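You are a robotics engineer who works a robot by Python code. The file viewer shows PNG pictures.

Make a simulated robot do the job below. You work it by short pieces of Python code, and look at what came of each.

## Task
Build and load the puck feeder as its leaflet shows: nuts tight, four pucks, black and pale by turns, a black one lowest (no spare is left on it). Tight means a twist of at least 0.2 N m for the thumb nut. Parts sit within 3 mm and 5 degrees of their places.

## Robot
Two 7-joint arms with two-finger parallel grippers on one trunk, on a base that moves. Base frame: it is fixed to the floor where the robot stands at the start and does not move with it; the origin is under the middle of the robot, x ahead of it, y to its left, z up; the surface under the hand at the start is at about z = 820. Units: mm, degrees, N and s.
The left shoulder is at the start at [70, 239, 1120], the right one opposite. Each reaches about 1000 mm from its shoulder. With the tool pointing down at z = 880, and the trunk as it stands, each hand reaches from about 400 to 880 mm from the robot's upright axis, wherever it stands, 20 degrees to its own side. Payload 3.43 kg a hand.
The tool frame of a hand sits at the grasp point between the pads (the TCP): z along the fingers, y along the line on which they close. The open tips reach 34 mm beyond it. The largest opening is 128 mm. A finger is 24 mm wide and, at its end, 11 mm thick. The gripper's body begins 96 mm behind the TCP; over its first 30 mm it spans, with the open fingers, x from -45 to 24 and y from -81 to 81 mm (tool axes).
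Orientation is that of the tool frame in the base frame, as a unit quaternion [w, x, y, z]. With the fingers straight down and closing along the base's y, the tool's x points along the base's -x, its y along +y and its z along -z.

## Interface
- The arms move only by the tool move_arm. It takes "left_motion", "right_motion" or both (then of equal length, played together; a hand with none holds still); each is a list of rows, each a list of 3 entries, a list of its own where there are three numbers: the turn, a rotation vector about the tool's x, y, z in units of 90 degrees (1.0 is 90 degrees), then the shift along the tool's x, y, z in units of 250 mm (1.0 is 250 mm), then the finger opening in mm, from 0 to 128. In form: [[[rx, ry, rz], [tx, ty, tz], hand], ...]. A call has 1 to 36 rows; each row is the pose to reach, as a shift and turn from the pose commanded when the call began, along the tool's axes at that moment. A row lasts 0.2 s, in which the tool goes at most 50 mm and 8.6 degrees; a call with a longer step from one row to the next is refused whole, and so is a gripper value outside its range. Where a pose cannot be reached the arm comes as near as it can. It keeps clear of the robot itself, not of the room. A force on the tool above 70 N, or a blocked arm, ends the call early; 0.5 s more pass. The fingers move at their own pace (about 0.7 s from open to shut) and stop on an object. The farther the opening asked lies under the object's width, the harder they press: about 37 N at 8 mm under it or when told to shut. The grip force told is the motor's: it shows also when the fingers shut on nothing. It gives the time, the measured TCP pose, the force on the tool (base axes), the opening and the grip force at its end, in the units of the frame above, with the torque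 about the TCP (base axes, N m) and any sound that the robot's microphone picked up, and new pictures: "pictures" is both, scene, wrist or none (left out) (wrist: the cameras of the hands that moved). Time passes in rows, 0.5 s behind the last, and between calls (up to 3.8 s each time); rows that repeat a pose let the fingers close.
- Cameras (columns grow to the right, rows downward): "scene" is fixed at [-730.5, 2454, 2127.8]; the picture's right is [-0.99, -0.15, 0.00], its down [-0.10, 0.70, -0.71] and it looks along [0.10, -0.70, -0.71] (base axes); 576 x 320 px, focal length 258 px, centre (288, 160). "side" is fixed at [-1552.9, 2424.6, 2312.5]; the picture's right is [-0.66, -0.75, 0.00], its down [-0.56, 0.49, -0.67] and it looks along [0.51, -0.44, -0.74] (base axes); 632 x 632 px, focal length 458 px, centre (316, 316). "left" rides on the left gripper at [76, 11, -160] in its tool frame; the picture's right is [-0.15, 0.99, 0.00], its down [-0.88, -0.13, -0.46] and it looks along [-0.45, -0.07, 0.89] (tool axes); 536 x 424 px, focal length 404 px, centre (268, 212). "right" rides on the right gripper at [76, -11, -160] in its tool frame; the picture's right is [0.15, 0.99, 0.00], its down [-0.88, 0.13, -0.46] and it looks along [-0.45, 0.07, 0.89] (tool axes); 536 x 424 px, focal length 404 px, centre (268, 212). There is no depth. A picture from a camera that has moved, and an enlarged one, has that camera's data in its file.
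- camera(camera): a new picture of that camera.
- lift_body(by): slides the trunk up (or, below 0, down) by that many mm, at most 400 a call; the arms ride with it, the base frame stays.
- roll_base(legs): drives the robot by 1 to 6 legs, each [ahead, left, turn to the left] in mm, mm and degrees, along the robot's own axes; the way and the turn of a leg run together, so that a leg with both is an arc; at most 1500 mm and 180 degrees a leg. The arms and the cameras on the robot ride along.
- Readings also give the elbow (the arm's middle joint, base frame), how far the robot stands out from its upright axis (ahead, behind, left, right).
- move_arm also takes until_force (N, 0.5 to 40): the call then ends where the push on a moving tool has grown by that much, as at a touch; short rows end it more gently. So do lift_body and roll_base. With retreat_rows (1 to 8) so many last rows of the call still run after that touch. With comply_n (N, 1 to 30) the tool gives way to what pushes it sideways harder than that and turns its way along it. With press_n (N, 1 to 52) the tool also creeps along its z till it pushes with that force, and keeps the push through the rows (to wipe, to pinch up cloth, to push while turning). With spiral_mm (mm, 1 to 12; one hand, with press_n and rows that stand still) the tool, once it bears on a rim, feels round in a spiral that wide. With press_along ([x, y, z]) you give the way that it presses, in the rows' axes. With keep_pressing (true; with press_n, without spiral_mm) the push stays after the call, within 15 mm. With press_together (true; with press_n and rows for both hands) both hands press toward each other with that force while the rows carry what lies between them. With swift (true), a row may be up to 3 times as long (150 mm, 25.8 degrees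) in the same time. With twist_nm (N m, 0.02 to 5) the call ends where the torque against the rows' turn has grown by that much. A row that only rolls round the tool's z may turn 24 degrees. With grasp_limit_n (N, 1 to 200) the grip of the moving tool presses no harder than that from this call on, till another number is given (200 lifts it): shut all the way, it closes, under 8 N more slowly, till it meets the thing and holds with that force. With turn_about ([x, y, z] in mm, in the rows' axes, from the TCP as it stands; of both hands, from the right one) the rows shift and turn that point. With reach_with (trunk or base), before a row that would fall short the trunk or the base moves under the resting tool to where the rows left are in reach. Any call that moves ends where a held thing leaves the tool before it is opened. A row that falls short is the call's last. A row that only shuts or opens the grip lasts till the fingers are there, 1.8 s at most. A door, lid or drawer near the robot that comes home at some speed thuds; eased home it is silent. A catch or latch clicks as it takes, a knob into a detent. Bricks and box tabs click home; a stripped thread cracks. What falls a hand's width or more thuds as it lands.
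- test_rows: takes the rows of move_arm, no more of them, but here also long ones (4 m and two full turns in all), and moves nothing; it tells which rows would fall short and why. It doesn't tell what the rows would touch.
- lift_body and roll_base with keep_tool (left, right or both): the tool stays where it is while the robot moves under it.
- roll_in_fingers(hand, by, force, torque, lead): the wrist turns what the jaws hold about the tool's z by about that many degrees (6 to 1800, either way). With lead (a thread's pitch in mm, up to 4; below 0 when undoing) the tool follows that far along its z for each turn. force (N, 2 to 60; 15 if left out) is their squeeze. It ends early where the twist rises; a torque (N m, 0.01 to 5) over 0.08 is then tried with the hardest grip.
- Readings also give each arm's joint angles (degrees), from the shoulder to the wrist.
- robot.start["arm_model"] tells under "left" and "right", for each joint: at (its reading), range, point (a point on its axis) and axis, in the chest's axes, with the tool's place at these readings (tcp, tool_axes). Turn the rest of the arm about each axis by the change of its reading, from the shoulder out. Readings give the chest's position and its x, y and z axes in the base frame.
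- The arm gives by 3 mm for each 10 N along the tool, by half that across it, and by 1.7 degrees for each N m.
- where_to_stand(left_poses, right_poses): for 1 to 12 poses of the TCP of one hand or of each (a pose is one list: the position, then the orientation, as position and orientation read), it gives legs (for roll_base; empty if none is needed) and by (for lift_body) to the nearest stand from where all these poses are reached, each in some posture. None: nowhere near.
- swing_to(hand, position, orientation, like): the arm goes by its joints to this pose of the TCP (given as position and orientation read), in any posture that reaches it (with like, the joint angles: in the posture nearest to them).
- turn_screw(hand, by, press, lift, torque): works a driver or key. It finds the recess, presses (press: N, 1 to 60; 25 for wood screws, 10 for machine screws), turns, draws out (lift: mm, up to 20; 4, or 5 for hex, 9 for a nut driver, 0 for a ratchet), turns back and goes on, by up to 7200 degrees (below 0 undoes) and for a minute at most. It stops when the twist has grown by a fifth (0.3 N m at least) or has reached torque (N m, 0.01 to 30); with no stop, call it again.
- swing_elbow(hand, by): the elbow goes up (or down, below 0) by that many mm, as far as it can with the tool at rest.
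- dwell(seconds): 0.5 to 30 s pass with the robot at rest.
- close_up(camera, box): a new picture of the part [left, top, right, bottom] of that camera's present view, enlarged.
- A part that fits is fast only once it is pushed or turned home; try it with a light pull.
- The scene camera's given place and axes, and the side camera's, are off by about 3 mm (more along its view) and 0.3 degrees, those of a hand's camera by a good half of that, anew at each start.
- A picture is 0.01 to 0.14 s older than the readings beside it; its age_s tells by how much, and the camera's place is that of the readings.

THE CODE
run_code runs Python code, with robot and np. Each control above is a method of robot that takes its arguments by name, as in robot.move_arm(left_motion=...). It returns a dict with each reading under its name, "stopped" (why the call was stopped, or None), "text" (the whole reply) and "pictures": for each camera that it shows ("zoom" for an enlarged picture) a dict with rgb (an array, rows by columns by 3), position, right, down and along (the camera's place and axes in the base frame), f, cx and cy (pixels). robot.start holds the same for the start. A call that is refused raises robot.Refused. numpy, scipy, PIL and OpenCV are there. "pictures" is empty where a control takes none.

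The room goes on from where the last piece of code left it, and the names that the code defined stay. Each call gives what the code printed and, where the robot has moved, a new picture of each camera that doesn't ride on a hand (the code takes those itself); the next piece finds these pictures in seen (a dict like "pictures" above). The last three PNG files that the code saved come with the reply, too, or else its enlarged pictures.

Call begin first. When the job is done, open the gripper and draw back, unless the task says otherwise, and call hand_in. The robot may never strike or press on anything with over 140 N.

Request:
begin()

```text
The code runs in /workdir/runs/start0.
time: 0.0
left_position: [495.3, 337.0, 1092.5]
left_orientation: [-0.001, -0.001, 1.0, -0.001]
left_force: [0.6, 0.2, 0.5]
left_moment: [0.03, 0.0, -0.01]
left_width: 128.0
left_gripper_force: 0.1
left_joint angles: [100.3, 57.4, -68.1, 113.4, 108.5, -115.2, 61.3]
left_elbow: [321.6, 582.6, 1175.8]
right_position: [360.8, -40.2, 1103.8]
right_orientation: [-0.001, 0.0, 1.0, 0.0]
right_force: [0.4, -0.3, -0.3]
right_moment: [0.01, 0.0, 0.02]
right_width: 127.8
right_gripper_force: 0.0
right_joint angles: [100.6, 15.7, -59.2, 126.3, -60.5, 109.6, -61.4]
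right_elbow: [478.9, -326.5, 1213.8]
trunk travel left (down, up): [-600.0, 340.0]
robot x, y, heading: [3.3, -2.7, 0.0]
stands out: [566.0, 299.0, 667.0, 409.0]
chest position: [3.4, 1.2, 1118.8]
chest axes: [[1.0, 0.0, -0.0038], [0.0, 1.0, -0.0013], [0.0038, 0.0013, 1.0]]
at 0 s; pictures: scene, side
```

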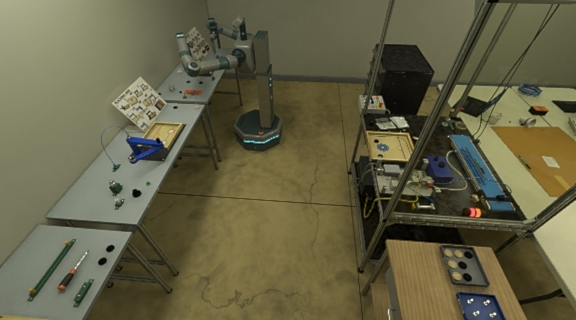

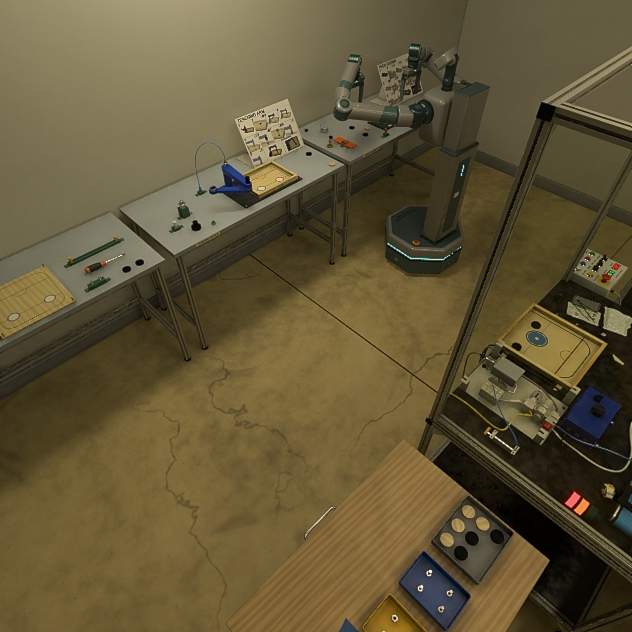

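```python
from PIL import Image
import json
def save(p,name):
    Image.fromarray(np.asarray(p['rgb']).astype(np.uint8)).save(name)
print(robot.start.keys())
print(robot.start['arm_model'])
r=robot.camera(camera='left'); save(r['pictures']['left'],'l.png'); print(r['text'])
print({k:v for k,v in r['pictures']['left'].items() if k!='rgb'})
r=robot.camera(camera='right'); save(r['pictures']['right'],'r.png')
r=robot.close_up(camera='side',box=[290,30,450,190]); save(r['pictures']['zoom'],'z.png')
```

```text
dict_keys(['stopped', 'text', 'time', 'left_position', 'left_orientation', 'left_force', 'left_moment', 'left_width', 'left_gripper_force', 'left_joint angles', 'left_elbow', 'right_position', 'right_orientation', 'right_force', 'right_moment', 'right_width', 'right_gripper_force', 'right_joint angles', 'right_elbow', 'trunk travel left (down, up)', 'robot x, y, heading', 'stands out', 'chest position', 'chest axes', 'pictures', 'arm_model'])
{'left': {'at': [100.3, 57.36, -68.11, 113.39, 108.52, -115.2, 61.29], 'range': [[-66.0, 170.0], [-23.0, 147.0], [-147.0, 147.0], [2.0, 144.0], [-164.0, 164.0], [-115.0, 115.0], [-172.0, 172.0]], 'point': [[65.8, 161.9, 0.8], [65.8, 238.0, 0.9], [133.9, 346.2, 13.7], [315.8, 582.4, 60.1], [387.3, 515.6, 115.7], [486.2, 333.8, 213.5], [486.6, 333.9, 158.5]], 'axis': [[0.0, -1.0, -0.0013], [-0.1825, -0.0012, 0.9832], [-0.5303, -0.842, -0.0995], [0.478, -0.2, -0.8553], [-0.4321, 0.7942, -0.4272], [-0.8769, -0.4806, -0.0063], [-0.0063, -0.0016, 1.0]], 'slides': [False, False, False, False, False, False, False], 'tcp': [487.7, 334.1, -22.5], 'tool_axes': [[-1.0, -0.0002, -0.0064], [-0.0003, 1.0, 0.0016], [0.0063, 0.0016, -1.0]]}, 'right': {'at': [100.62, 15.74, -59.19, 126.32, -60.46, 109.65, -61.38], 'range': [[-66.0, 170.0], [-23.0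, 147.0], [-147.0, 147.0], [2.0, 144.0], [-164.0, 164.0], [-115.0, 115.0], [-172.0, 172.0]], 'point': [[65.8, -164.7, 0.4], [65.8, -240.9, 0.3], [187.3, -275.8, 23.5], [475.1, -330.2, 95.6], [453.7, -232.4, 146.9], [350.0, -43.3, 223.5], [350.3, -43.2, 168.5]], 'axis': [[0.0, -1.0, -0.0013], [0.188, 0.0012, -0.9822], [0.9453, -0.2716, 0.1806], [-0.298, -0.494, 0.8168], [-0.4531, 0.8263, 0.3345], [-0.8779, -0.4789, -0.0063], [0.0064, 0.0014, -1.0]], 'slides': [False, False, False, False, False, False, False], 'tcp': [351.5, -42.9, -12.5], 'tool_axes': [[-1.0, 0.0002, -0.0064], [0.0002, 1.0, 0.0014], [0.0064, 0.0014, -1.0]]}}
taken
{'position': array([ 419.9,  347.3, 1252.5]), 'right': array([ 1.459e-01,  9.894e-01, -7.000e-04]), 'down': array([ 0.881 , -0.1296,  0.455 ]), 'along': array([ 0.4501, -0.067 , -0.8905]), 'f': 404.0, 'cx': 268.0, 'cy': 212.0, 'age_s': 0.033}
at 0 s; pictures: l.png, r.png, z.png
```

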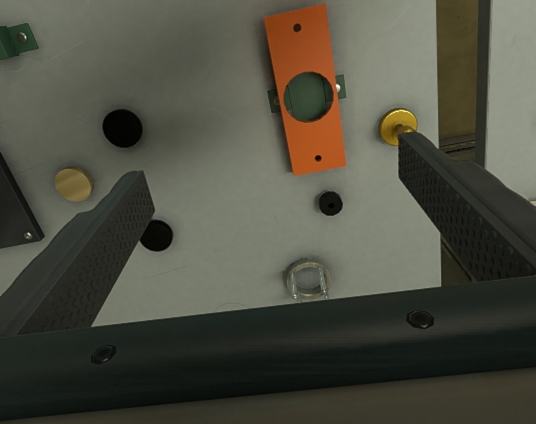

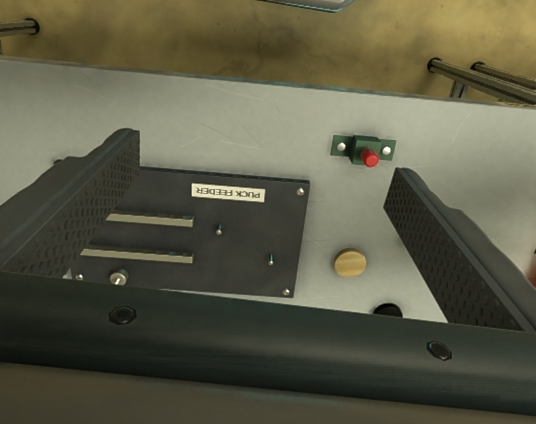

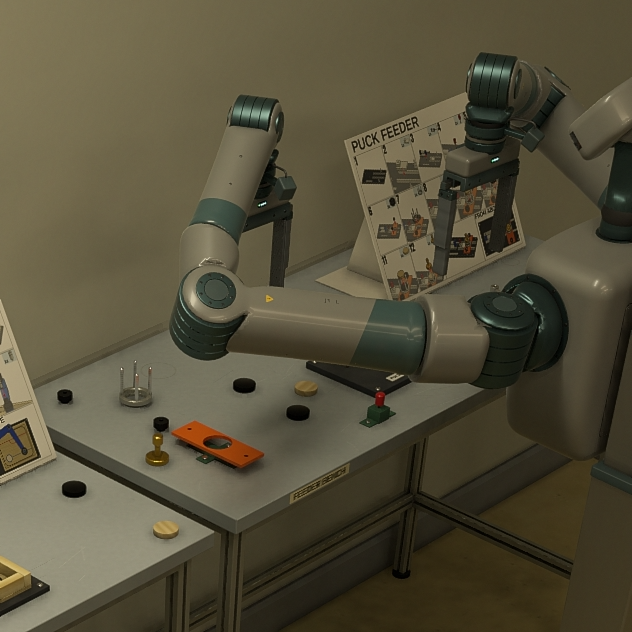

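```python
from scipy.spatial.transform import Rotation as Rot, Slerp
import cv2, time
def q2R(q): return Rot.from_quat([q[1],q[2],q[3],q[0]]).as_matrix()
def R2q(R):
    q=Rot.from_matrix(R).as_quat(); return [float(q[3]),float(q[0]),float(q[1]),float(q[2])]
S={}
def upd(r):
    for k,v in r.items():
        if k not in('pictures','text'): S[k]=v
    return r
upd(robot.start)
def ray(p,u,v):
    d=np.array(p['along'])+np.array(p['right'])*(u-p['cx'])/p['f']+np.array(p['down'])*(v-p['cy'])/p['f']
    return np.array(p['position'],float),d/np.linalg.norm(d)
def onz(p,u,v,z):
    o,d=ray(p,u,v); return o+d*(z-o[2])/d[2]
def proj(p,X):
    d=np.array(X,float)-np.array(p['position']); z=d@np.array(p['along'])
    return np.array([p['cx']+p['f']*(d@np.array(p['right']))/z,p['cy']+p['f']*(d@np.array(p['down']))/z])
def tri(obs):
    A=np.zeros((3,3));b=np.zeros(3)
    for p,u,v in obs:
        o,d=ray(p,u,v);M=np.eye(3)-np.outer(d,d);A+=M;b+=M@o
    X=np.linalg.solve(A,b)
    res=[np.round(proj(p,X)-[u,v],1).tolist() for p,u,v in obs]
    return X,res
np.set_printoptions(precision=2,suppress=True)
z=robot.close_up(camera='side',box=[370,45,430,110])['pictures']['zoom']; save(z,'z1.png')
z2=robot.close_up(camera='scene',box=[160,10,260,110])['pictures']['zoom']; save(z2,'z2.png')
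sd=robot.start['pictures']['side']
for uv in [(377,65),(410,53),(389,106),(423,92),(349,164),(291,134)]:
    print(uv,onz(sd,*uv,820))
```

```text
(377, 65) [1332.09 -801.69  820.  ]
(410, 53) [ 1337.06 -1241.11   820.  ]
(389, 106) [ 702.24 -273.4   820.  ]
(423, 92) [ 699.36 -662.46  820.  ]
(349, 164) [295.26 534.57 820.  ]
(291, 134) [842.59 558.94 820.  ]
at 0 s; pictures: z1.png, z2.png
```

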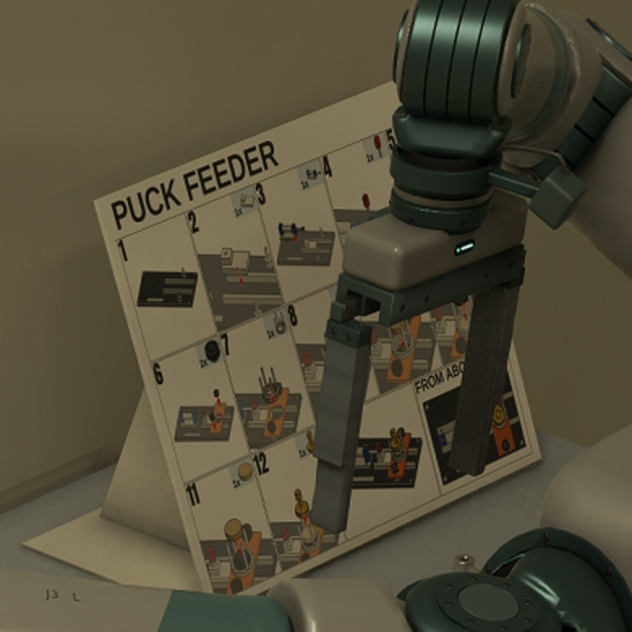

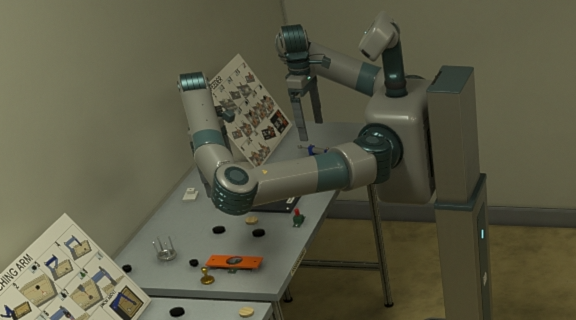

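```python
GR={'left':128.0,'right':128.0}
def pose(h): return np.array(S[h+'_position'],float), q2R(S[h+'_orientation'])
def rows_to(h,P,R=None,g=None,step=40,astep=7.5,n=None,hold=0,start=None):
    p0,R0=pose(h) if start is None else start
    if R is None: R=R0
    if g is None: g=GR[h]
    d=R0.T@(np.array(P,float)-p0); rv=Rot.from_matrix(R0.T@R).as_rotvec()
    if n is None: n=max(1,int(np.ceil(np.linalg.norm(d)/step)),int(np.ceil(np.degrees(np.linalg.norm(rv))/astep)))
    rows=[[(rv*(i/n)/(np.pi/2)).tolist(),(d*(i/n)/250).tolist(),float(g)] for i in range(1,n+1)]
    rows+= [rows[-1]]*hold
    return rows
def st(h,r=None):
    p,R=pose(h)
    s=f"t={S['time']} {h} p={p} z={R[:,2].round(3).tolist()} y={R[:,1].round(3).tolist()} F={S[h+'_force']} M={S[h+'_moment']} w={S[h+'_width']} gf={S[h+'_gripper_force']}"
    if r is not None:
        if r.get('stopped'): s+=f" STOP:{r['stopped']}"
        known=set(r.keys())
        extra=[l for l in r['text'].split('\n') if l.split(':')[0] not in known or 'sound' in l.lower()]
        ex={k:r[k] for k in r if k not in robot.start}
        if ex: s+=f" EXTRA:{ex}"
        if extra: s+=f" TXT:{extra}"
    print(s)
def mv(h,P,R=None,g=None,step=40,astep=7.5,hold=0,quiet=False,**kw):
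    rows=rows_to(h,P,R,g,step,astep,hold=hold)
    if g is not None: GR[h]=float(g)
    assert len(rows)<=36,len(rows)
    r=upd(robot.move_arm(**{h+'_motion':rows},**kw))
    if not quiet: st(h,r)
    return r
def test(h,P,R=None):
    r=robot.test_rows(**{h+'_motion':rows_to(h,P,R)}); print(r['text']); return r
def cam(h,name=None,rot=False):
    p=robot.camera(camera=h)['pictures'][h]
    if name: 
        im=Image.fromarray(np.asarray(p['rgb']).astype(np.uint8))
        if rot: im=im.rotate(180)
        im.save(name)
    return p
def zoom(h,box,name=None,rot=False):
    p=robot.close_up(camera=h,box=[int(b) for b in box])['pictures']['zoom']
    if name:
        im=Image.fromarray(np.asarray(p['rgb']).astype(np.uint8))
        if rot: im=im.rotate(180)
        im.save(name)
    return p
RD=np.array([[-1,0,0],[0,1,0],[0,0,-1.]])
def Rz(a): return Rot.from_euler('z',a,degrees=True).as_matrix()
def Ry(a): return Rot.from_euler('y',a,degrees=True).as_matrix()
def Rx(a): return Rot.from_euler('x',a,degrees=True).as_matrix()
Rl=Ry(-48)@RD
print(Rl)
Pl=np.array([380,-468,1140])+Rl@np.array([-76,11,160]); print(Pl)
test('right',Pl,Rl)
```

```text
[[-0.67  0.    0.74]
 [ 0.    1.    0.  ]
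 [-0.74  0.   -0.67]]
[ 549.76 -457.   1089.42]
every row is in reach
at 0 s; pictures: scene, side
```

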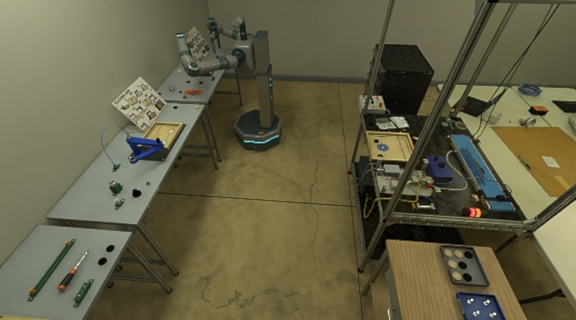

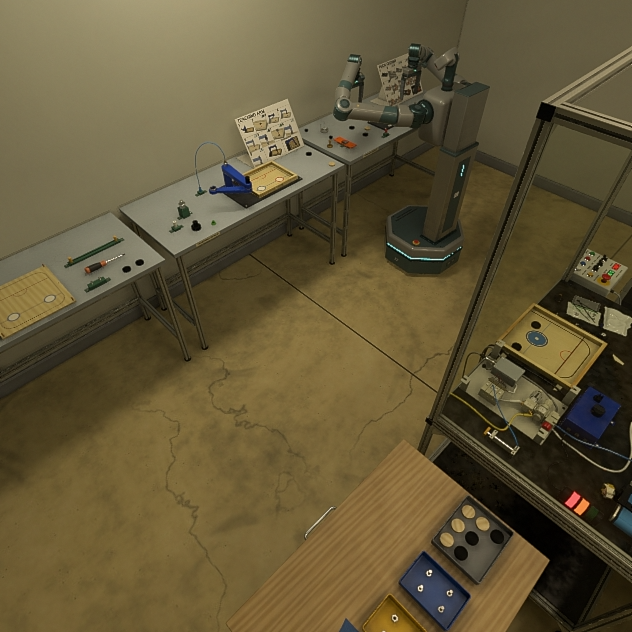

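```python
r=mv('right',Pl+[-30,0,10],Rl)
pl=cam('right','a.png',rot=True)
```

```text
t=3.0 right p=[ 519.8 -459.3 1099.2] z=[0.744, 0.0, -0.668] y=[0.0, 1.0, 0.0] F=[-0.4, -0.3, -0.6] M=[-0.02, 0.01, 0.01] w=127.8 gf=0.0 EXTRA:{"right joints allow a turn about the tool's z of": [300.0, -30.0]}
at 3 s; pictures: scene, side, a.png
```

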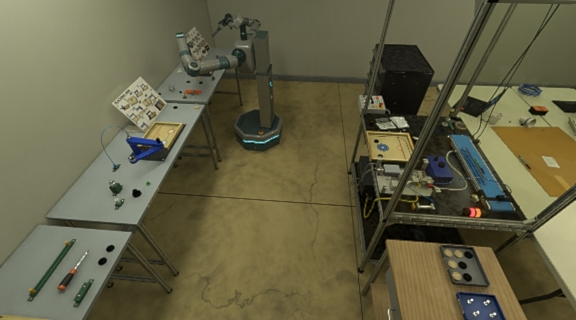

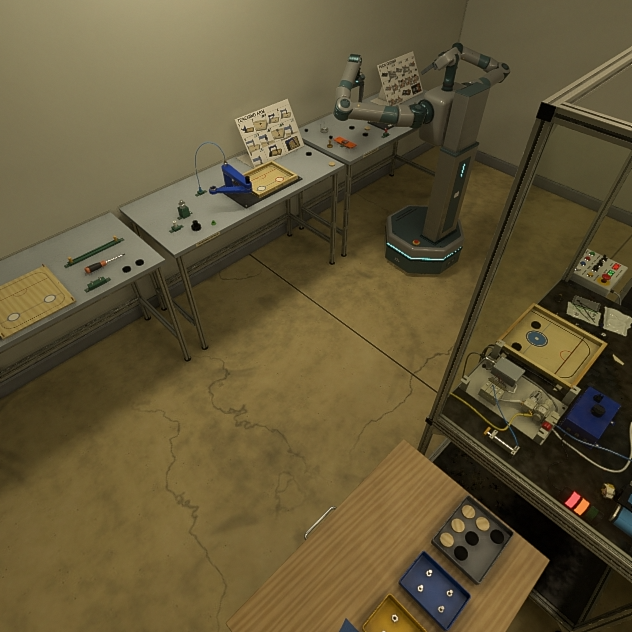

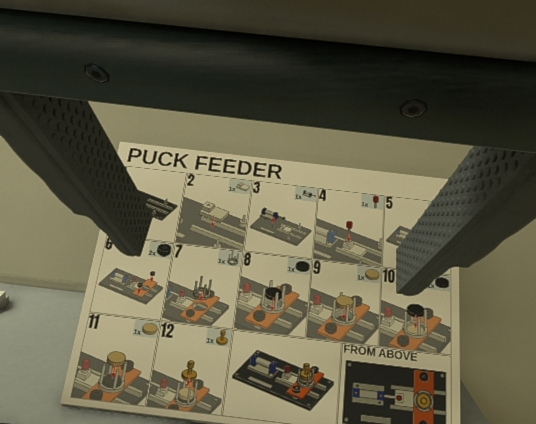

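```python
def zr(h,b,name):
    # box in rotated picture coords
    return zoom(h,[536-b[2],424-b[3],536-b[0],424-b[1]],name,rot=True)
zr('right',[165,165,325,260],'a.png')
zr('right',[290,175,430,280],'b.png')
zr('right',[85,230,245,335],'c.png')
```

```text
at 3 s; pictures: a.png, b.png, c.png
```

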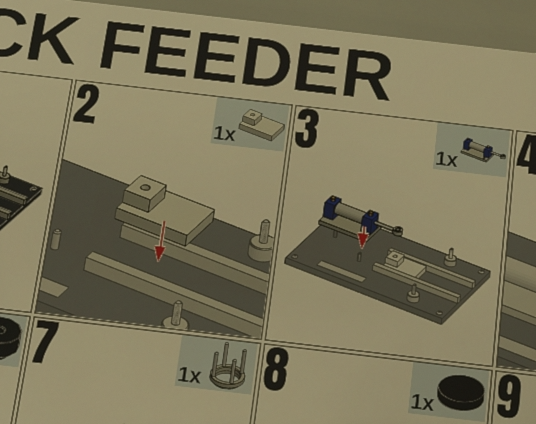

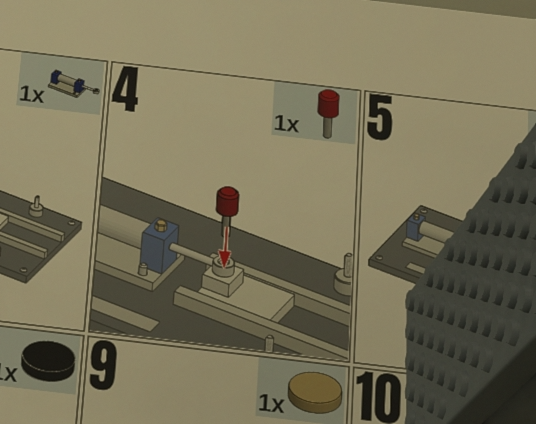

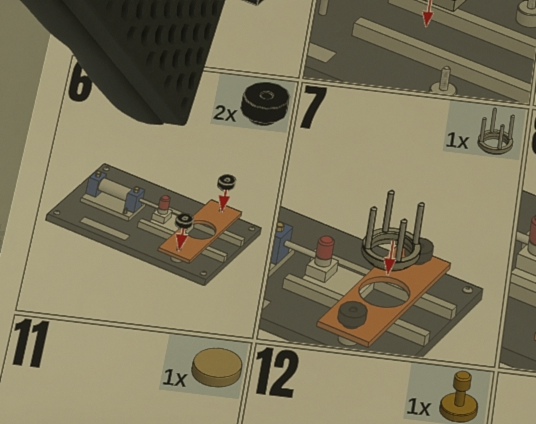

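```python
zr('right',[60,305,235,424],'a.png')
zr('right',[222,325,347,424],'b.png')
zr('right',[230,245,460,360],'c.png')
```

```text
at 3 s; pictures: a.png, b.png, c.png
```

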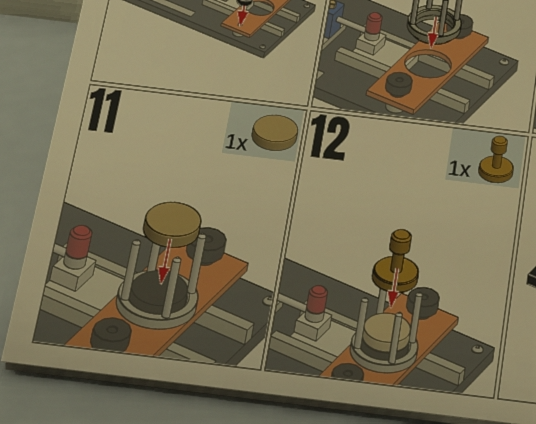

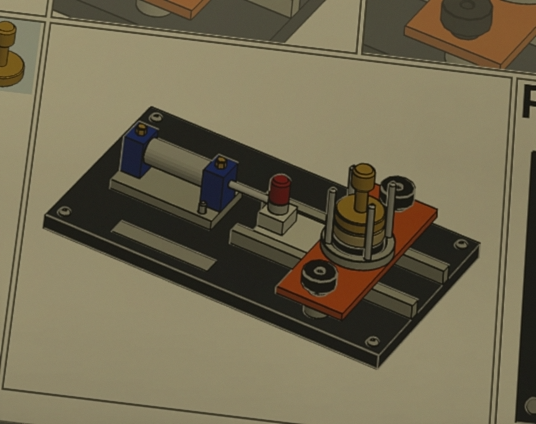

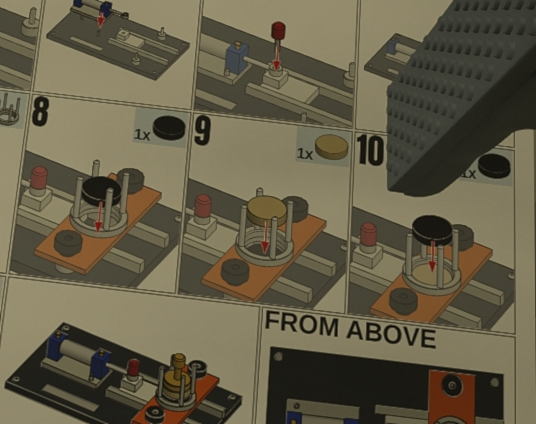

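```python
r=mv('right',Pl+[0,-110,-45],Rl)
pl2=cam('right','a.png',rot=True)
```

```text
t=4.5 right p=[ 548.4 -566.3 1045.3] z=[0.744, -0.001, -0.668] y=[0.002, 1.0, 0.001] F=[-0.1, 0.3, 0.4] M=[-0.03, 0.01, 0.01] w=127.8 gf=0.1 EXTRA:{"right joints allow a turn about the tool's z of": [320.0, -20.0]}
at 4 s; pictures: scene, side, a.png
```

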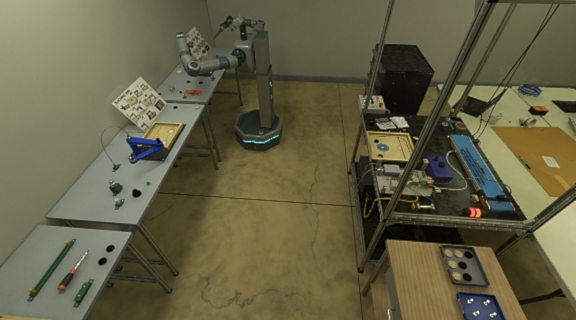

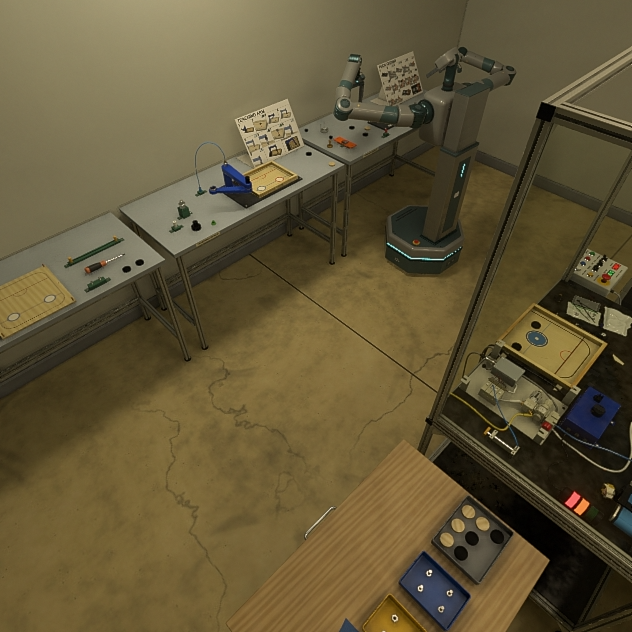

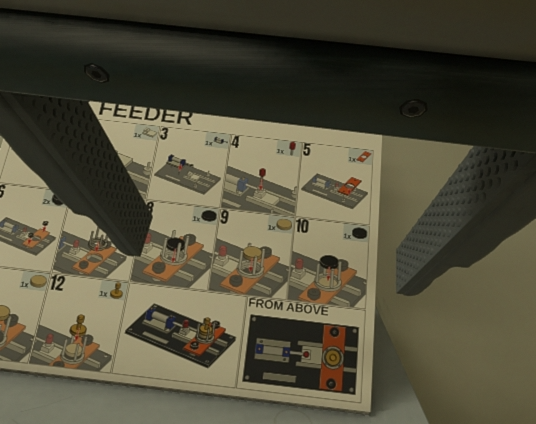

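```python
zr('right',[285,140,385,219],'a.png')
zr('right',[232,295,372,405],'b.png')
zr('right',[140,125,240,204],'c.png')
```

```text
at 4 s; pictures: a.png, b.png, c.png
```

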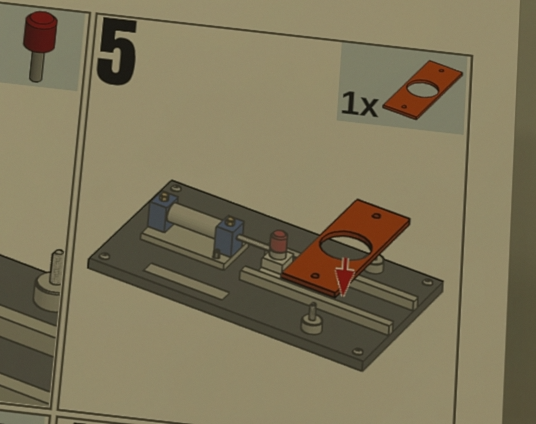

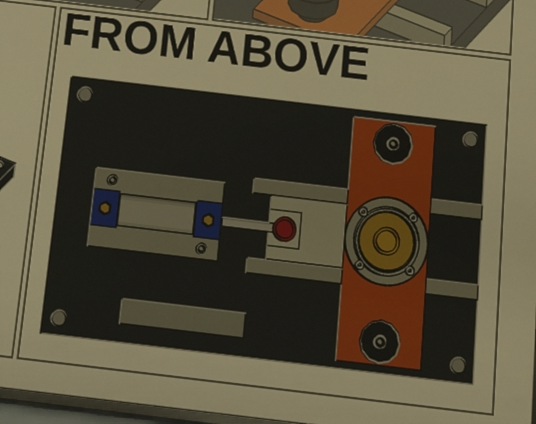

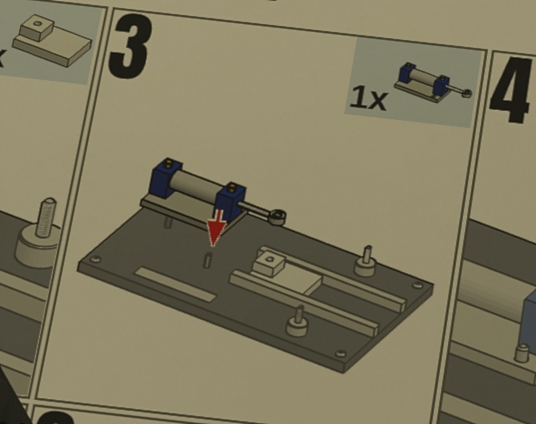

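```python
r=mv('right',[420,-400,1100],RD)
s1=cam('right','a.png',rot=True)
r=mv('right',[450,-150,1100],RD)
s2=cam('right','b.png',rot=True)
r=mv('right',[620,-60,1100],RD)
s3=cam('right','c.png',rot=True)
```

```text
t=7.3 right p=[ 419.6 -398.  1100.6] z=[0.0, 0.002, -1.0] y=[0.0, 1.0, 0.002] F=[0.8, 0.1, -0.2] M=[0.02, 0.02, 0.01] w=127.8 gf=0.0 EXTRA:{"right joints allow a turn about the tool's z of": [300.0, -40.0]}
t=9.3 right p=[ 450.1 -150.8 1100.3] z=[-0.0, -0.002, -1.0] y=[0.002, 1.0, -0.002] F=[-0.9, -0.6, -0.4] M=[-0.02, 0.01, -0.01] w=127.8 gf=0.1 EXTRA:{"right joints allow a turn about the tool's z of": [300.0, -80.0]}
t=11.7 right p=[ 618.2  -58.6 1098.2] z=[0.0, 0.0, -1.0] y=[0.002, 1.0, 0.0] F=[0.4, -0.3, 0.0] M=[0.02, 0.0, -0.01] w=127.8 gf=0.2 EXTRA:{"right joints allow a turn about the tool's z of": [310.0, -60.0]}
at 12 s; pictures: scene, side, a.png, b.png, c.png
```

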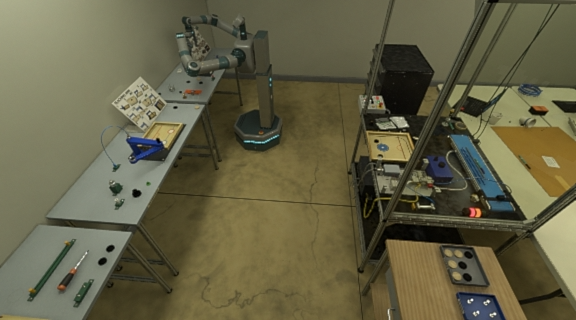

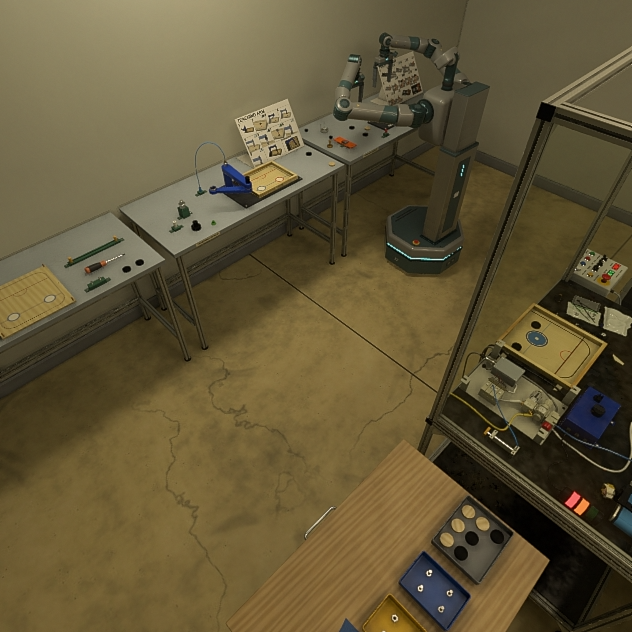

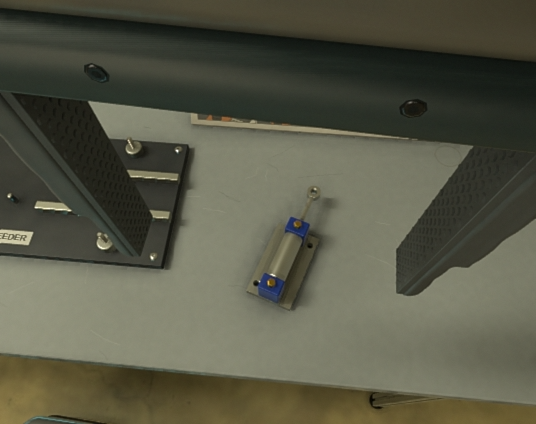

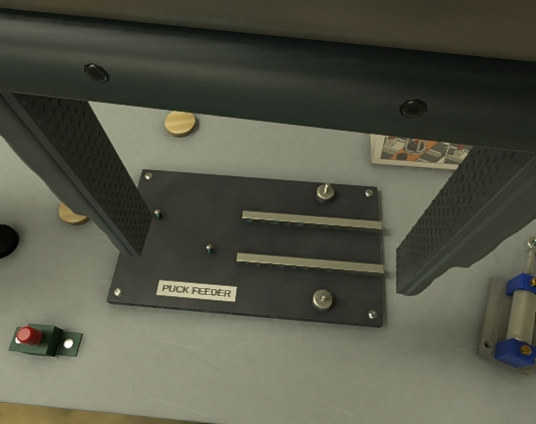

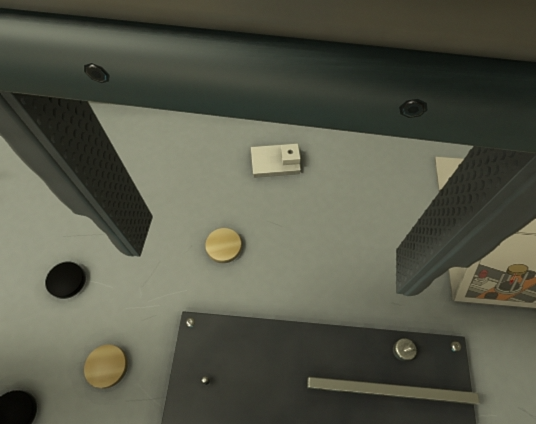

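```python
def ro(p,u,v,z): return onz(p,536-u,424-v,z)
def rproj(p,X): return np.array([536,424])-proj(p,X)
def rtri(obs): return tri([(p,536-u,424-v) for p,u,v in obs])
print('corner screws', rtri([(s2,148,176),(s3,190,322)]), rtri([(s2,368,193),(s3,456,347),(s1,178,151)]), rtri([(s2,372,314),(s1,153,257)]))
print('pale', rtri([(s2,180,122),(s3,223,244)]))
print('slide',ro(s3,275,160,830),'cyl',ro(s1,283,255,850),'pin',ro(s2,27,333,880))
r=mv('left',[480,360,1100],RD)
s4=cam('left','a.png',rot=True)
r=mv('left',[660,400,1100],RD)
s5=cam('left','b.png',rot=True)
r=mv('left',[560,230,1100],RD)
s6=cam('left','c.png',rot=True)
```

```text
corner screws (array([619.06,  25.22, 829.14]), [[-0.6, 0.1], [0.7, -0.2]]) (array([ 633.89, -249.07,  830.53]), [[-0.3, -0.2], [0.7, -0.5], [-0.2, 0.5]]) (array([ 485.35, -257.59,  832.07]), [[-0.0, -0.2], [-0.0, 0.1]])
pale (array([713.53,   9.1 , 823.08]), [[-0.3, 0.0], [0.3, -0.1]])
slide [834.69 -35.39 830.  ] cyl [ 502.19 -403.16  850.  ] pin [408.92  66.31 880.  ]
t=13.2 left p=[ 477.5  359.5 1101.6] z=[-0.002, -0.002, -1.0] y=[-0.002, 1.0, -0.002] F=[-0.2, 0.7, -1.1] M=[-0.03, -0.01, 0.0] w=128.0 gf=0.1 EXTRA:{"left joints allow a turn about the tool's z of": [230.0, -120.0]}
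t=15.3 left p=[ 659.6  397.4 1100. ] z=[0.002, 0.004, -1.0] y=[0.002, 1.0, 0.004] F=[-0.7, 1.0, 0.1] M=[-0.01, 0.0, 0.01] w=128.0 gf=0.1 EXTRA:{"left joints allow a turn about the tool's z of": [200.0, -140.0]}
t=16.9 left p=[ 560.6  230.2 1099.9] z=[0.002, 0.0, -1.0] y=[0.0, 1.0, 0.0] F=[-0.1, -0.3, -0.1] M=[0.01, -0.02, 0.01] w=128.0 gf=0.0 EXTRA:{"left joints allow a turn about the tool's z of": [230.0, -130.0]}
at 17 s; pictures: scene, side, a.png, b.png, c.png
```

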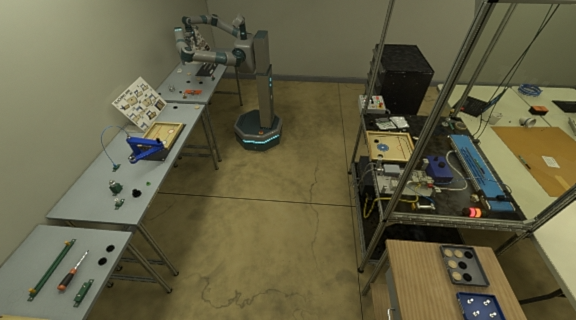

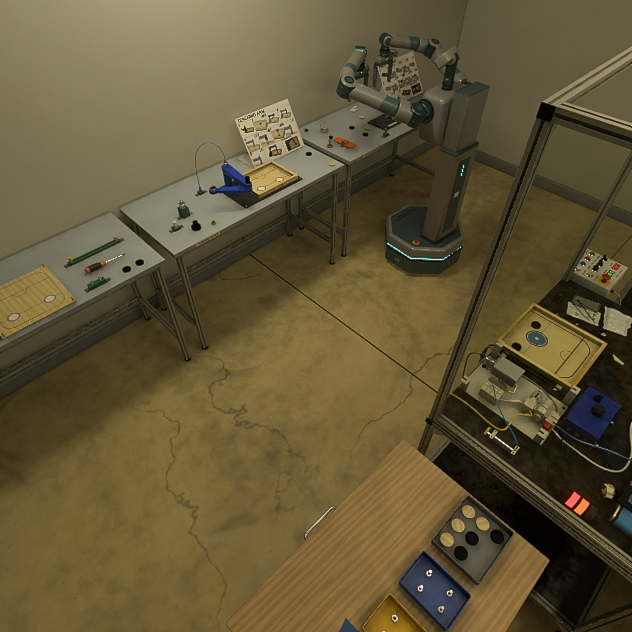

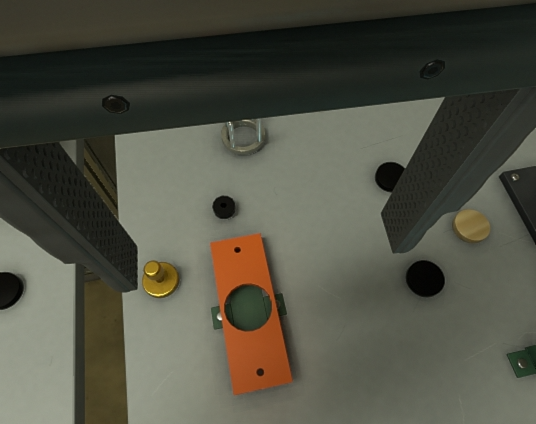

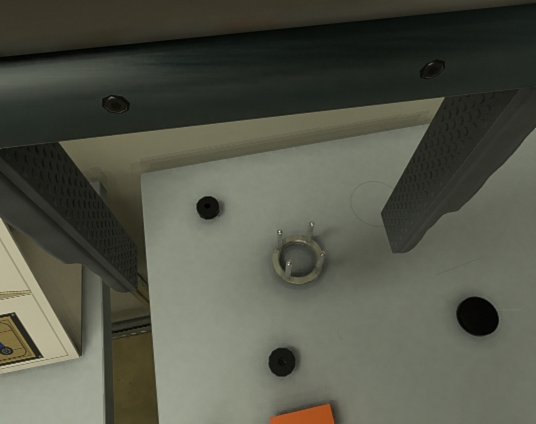

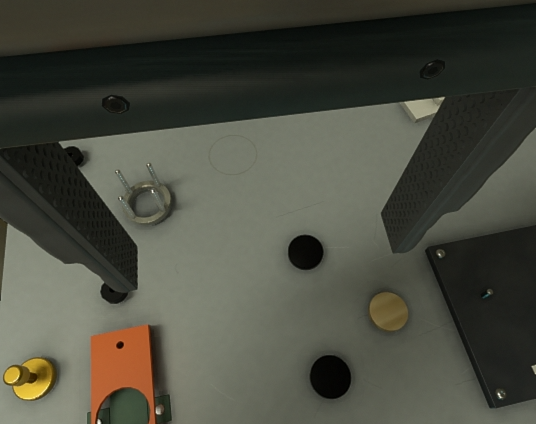

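```python
print('nut1',rtri([(s4,224,206),(s5,281,361)]))
print('nut2',ro(s5,207,207,832))
print('cage',rtri([(s5,298,259),(s6,149,201),(s4,244,136)]))
print('black1',rtri([(s5,477,316),(s6,305,252),(s3,65,279)]))
print('black2',rtri([(s4,425,278),(s6,330,376)]))
print('pale1',rtri([(s4,472,225),(s6,389,311),(s3,105,366)]))
print('weight',rtri([(s4,152,269),(s6,14,375)]))
print('bridge hole',rtri([(s4,237,250),(s6,120,345)]))
print('corner',rtri([(s6,440,254),(s3,190,322)]), rtri([(s6,501,395),(s2,117,292)]))
r=mv('left',[520,400,1100],RD)
r=mv('right',[560,-115,1000],RD)
b1=cam('right','a.png',rot=True)
```

```text
nut1 (array([634.71, 390.84, 829.42]), [[0.6, -0.2], [-0.7, 0.3]])
nut2 [819.08 451.03 832.  ]
cage (array([741.5 , 353.96, 823.  ]), [[-0.2, 0.3], [-0.3, -0.8], [0.5, 0.5]])
black1 (array([648.53, 176.54, 821.  ]), [[-0.1, -0.9], [-0.3, -0.6], [-0.3, 1.5]])
black2 (array([513.71, 177.56, 826.41]), [[0.2, 0.2], [-0.2, -0.2]])
pale1 (array([567.08, 100.75, 825.59]), [[-0.4, -1.1], [-0.7, -0.9], [0.1, 2.6]])
weight (array([554.82, 469.48, 861.4 ]), [[-0.2, -0.1], [0.1, 0.2]])
bridge hole (array([571.73, 380.68, 840.02]), [[-0.1, -0.0], [0.0, 0.0]])
corner (array([621.21,  25.54, 825.97]), [[-0.4, -1.0], [-0.0, 1.2]]) (array([471.33,  17.94, 827.92]), [[-0.1, -1.8], [-0.7, 1.3]])
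t=18.5 left p=[ 520.7  401.2 1099.2] z=[0.0, -0.002, -1.0] y=[0.0, 1.0, -0.002] F=[0.7, -0.2, 0.5] M=[0.01, 0.0, -0.02] w=128.0 gf=0.0 EXTRA:{"left joints allow a turn about the tool's z of": [220.0, -130.0]}
t=19.9 right p=[ 558.4 -115.4 1000. ] z=[0.002, 0.0, -1.0] y=[-0.008, 1.0, -0.0] F=[0.5, 0.4, -0.2] M=[-0.04, 0.0, 0.01] w=127.8 gf=0.0 EXTRA:{"right joints allow a turn about the tool's z of": [300.0, -70.0]}
at 20 s; pictures: scene, side, a.png
```

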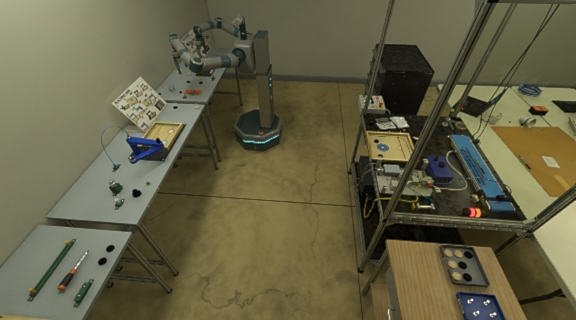

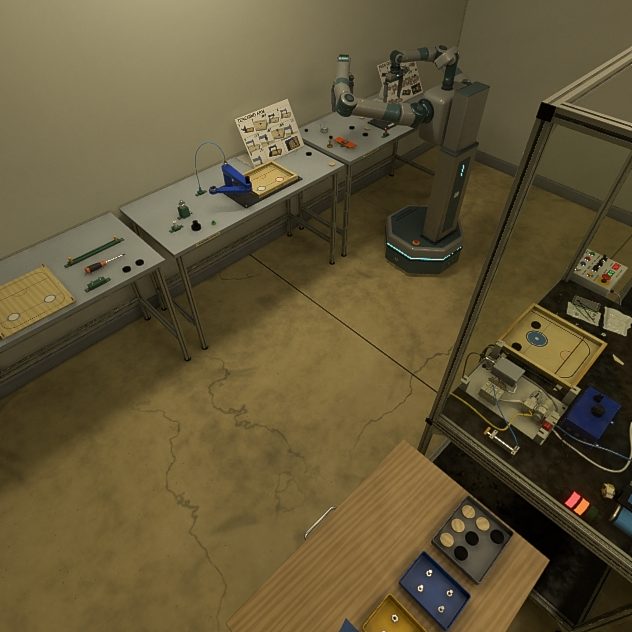

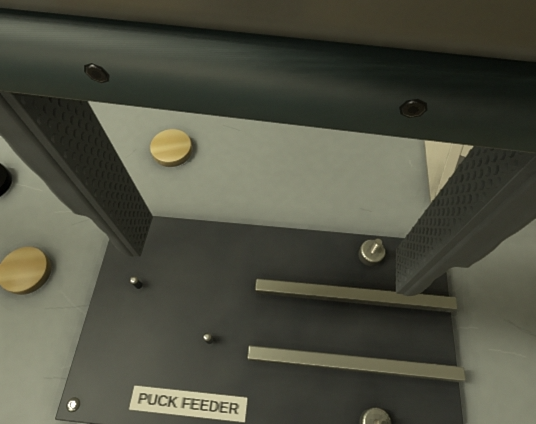

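```python
LAB=np.array([ro(b1,u,v,828) for u,v in [(134,386),(248,397),(246,422),(129,409)]]); print(LAB)
CAMO={'right':np.array([76,-11,-160.]),'left':np.array([76,11,-160.])}
CAMR={'right':np.array([[0.15,0.99,0],[-0.88,0.13,-0.46],[-0.45,0.07,0.89]]),'left':np.array([[-0.15,0.99,0],[-0.88,-0.13,-0.46],[-0.45,-0.07,0.89]])}
def viewpose(h,X,R,dist,u=268,v=120):
    M=CAMR[h]; d=M[2]+M[0]*(u-268)/404+M[1]*(v-212)/404; d/=np.linalg.norm(d)
    return np.array(X)-R@(CAMO[h]+d*dist)
lc=LAB.mean(0)
calR=[]
def shot(h,X,half=60):
    full=cam(h); c=proj(full,X)
    hw=half; hh=half*424/536
    cx=np.clip(c[0],hw,536-hw); cy=np.clip(c[1],hh,424-hh)
    z=zoom(h,[round(cx-hw),round(cy-hh),round(cx+hw),round(cy+hh)])
    return dict(full=full,z=z,pose=pose(h))
for yaw,dist,u,v,tilt in [(0,280,268,120,0),(0,400,268,70,0),(-60,300,268,100,0),(-120,300,268,150,0),(-180,300,268,100,0),(-180,380,268,200,0)]:
    R=Rz(yaw)@RD; P=viewpose('right',lc,R,dist,u,v); print(yaw,P)
    mv('right',P,R,hold=2); calR.append(shot('right',lc,90))
def mont(ims,name,cols=3,scale=1.0):
    ims=[np.asarray(i).astype(np.uint8) for i in ims]
    h=max(i.shape[0] for i in ims); w=max(i.shape[1] for i in ims)
    rows=(len(ims)+cols-1)//cols
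    M=np.zeros((rows*h,cols*w,3),np.uint8)
    for k,i in enumerate(ims): M[(k//cols)*h:(k//cols)*h+i.shape[0],(k%cols)*w:(k%cols)*w+i.shape[1]]=i
    if scale!=1: M=cv2.resize(M,None,fx=scale,fy=scale,interpolation=cv2.INTER_AREA)
    Image.fromarray(M).save(name)
mont([c['full']['rgb'] for c in calR],'a.png',3,0.7)
mont([c['z']['rgb'] for c in calR],'b.png',3,0.7)
print({k:v for k,v in calR[0]['z'].items() if k!='rgb'},calR[0]['z']['rgb'].shape)
```

```text
[[ 489.54  -23.56  828.  ]
 [ 495.24 -110.24  828.  ]
 [ 478.65 -111.7   828.  ]
 [ 473.86  -24.63  828.  ]]
0 [492.23 -67.55 939.37]
t=21.1 right p=[493.4 -68.8 938.8] z=[-0.002, -0.004, -1.0] y=[0.004, 1.0, -0.004] F=[-0.3, -0.1, -0.2] M=[0.0, 0.02, 0.0] w=127.8 gf=0.0 EXTRA:{'left_mean force': [0.16, 0.02, 0.06], 'right_mean force': [-0.77, 0.69, -0.4], "right joints allow a turn about the tool's z of": [290.0, -80.0]}
0 [ 507.3   -65.69 1064.36]
t=22.5 right p=[ 508.3  -65.7 1064.2] z=[-0.004, -0.004, -1.0] y=[0.002, 1.0, -0.004] F=[-0.6, -0.3, -0.8] M=[-0.03, -0.04, 0.0] w=127.8 gf=0.1 EXTRA:{'left_mean force': [-0.22, 0.18, 0.29], 'right_mean force': [-0.07, -0.36, 0.51], "right joints allow a turn about the tool's z of": [300.0, -80.0]}
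-60 [493.6  -81.22 961.88]
t=24.7 right p=[494.2 -80.7 962.3] z=[0.005, 0.001, -1.0] y=[0.864, 0.504, 0.005] F=[-0.2, 0.5, -0.1] M=[-0.01, 0.01, 0.01] w=127.8 gf=0.0 EXTRA:{'left_mean force': [-0.09, -0.15, -0.04], 'right_mean force': [0.07, 0.09, -0.34], "right joints allow a turn about the tool's z of": [230.0, -140.0]}
-120 [489.68 -50.59 952.72]
t=27.0 right p=[490.1 -50.1 952.9] z=[-0.003, 0.001, -1.0] y=[0.865, -0.502, -0.003] F=[-0.3, -0.4, 0.3] M=[0.01, 0.02, 0.01] w=127.8 gf=0.2 EXTRA:{'left_mean force': [-0.48, 0.09, -0.19], 'right_mean force': [0.04, 0.34, -0.34], "right joints allow a turn about the tool's z of": [170.0, -200.0]}
-180 [467.83 -68.72 961.88]
t=29.2 right p=[468.2 -68.5 960.8] z=[0.0, 0.006, -1.0] y=[-0.002, -1.0, -0.006] F=[1.2, 0.6, 0.1] M=[-0.02, 0.0, 0.01] w=127.8 gf=0.1 EXTRA:{'left_mean force': [-0.1, -0.36, 0.14], 'right_mean force': [-0.22, 0.14, 0.06], "right joints allow a turn about the tool's z of": [110.0, -260.0]}
-180 [ 569.34  -53.41 1011.28]
t=30.4 right p=[ 569.1  -55.  1013.6] z=[0.002, -0.002, -1.0] y=[-0.0, -1.0, 0.002] F=[-0.2, 0.6, 0.0] M=[-0.01, 0.0, 0.02] w=127.8 gf=0.0 EXTRA:{'left_mean force': [-0.06, -0.25, 0.18], 'right_mean force': [0.49, 0.41, 0.48], "right joints allow a turn about the tool's z of": [120.0, -250.0]}
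{'position': array([ 417. ,  -78.1, 1101.7]), 'right': array([-0.14,  0.99, -0.  ]), 'down': array([0.88, 0.13, 0.45]), 'along': array([ 0.45,  0.06, -0.89]), 'f': 1198.0, 'cx': 259.1, 'cy': 489.2, 'age_s': 0.044} (424, 536, 3)
at 30 s; pictures: scene, side, a.png, b.png
```

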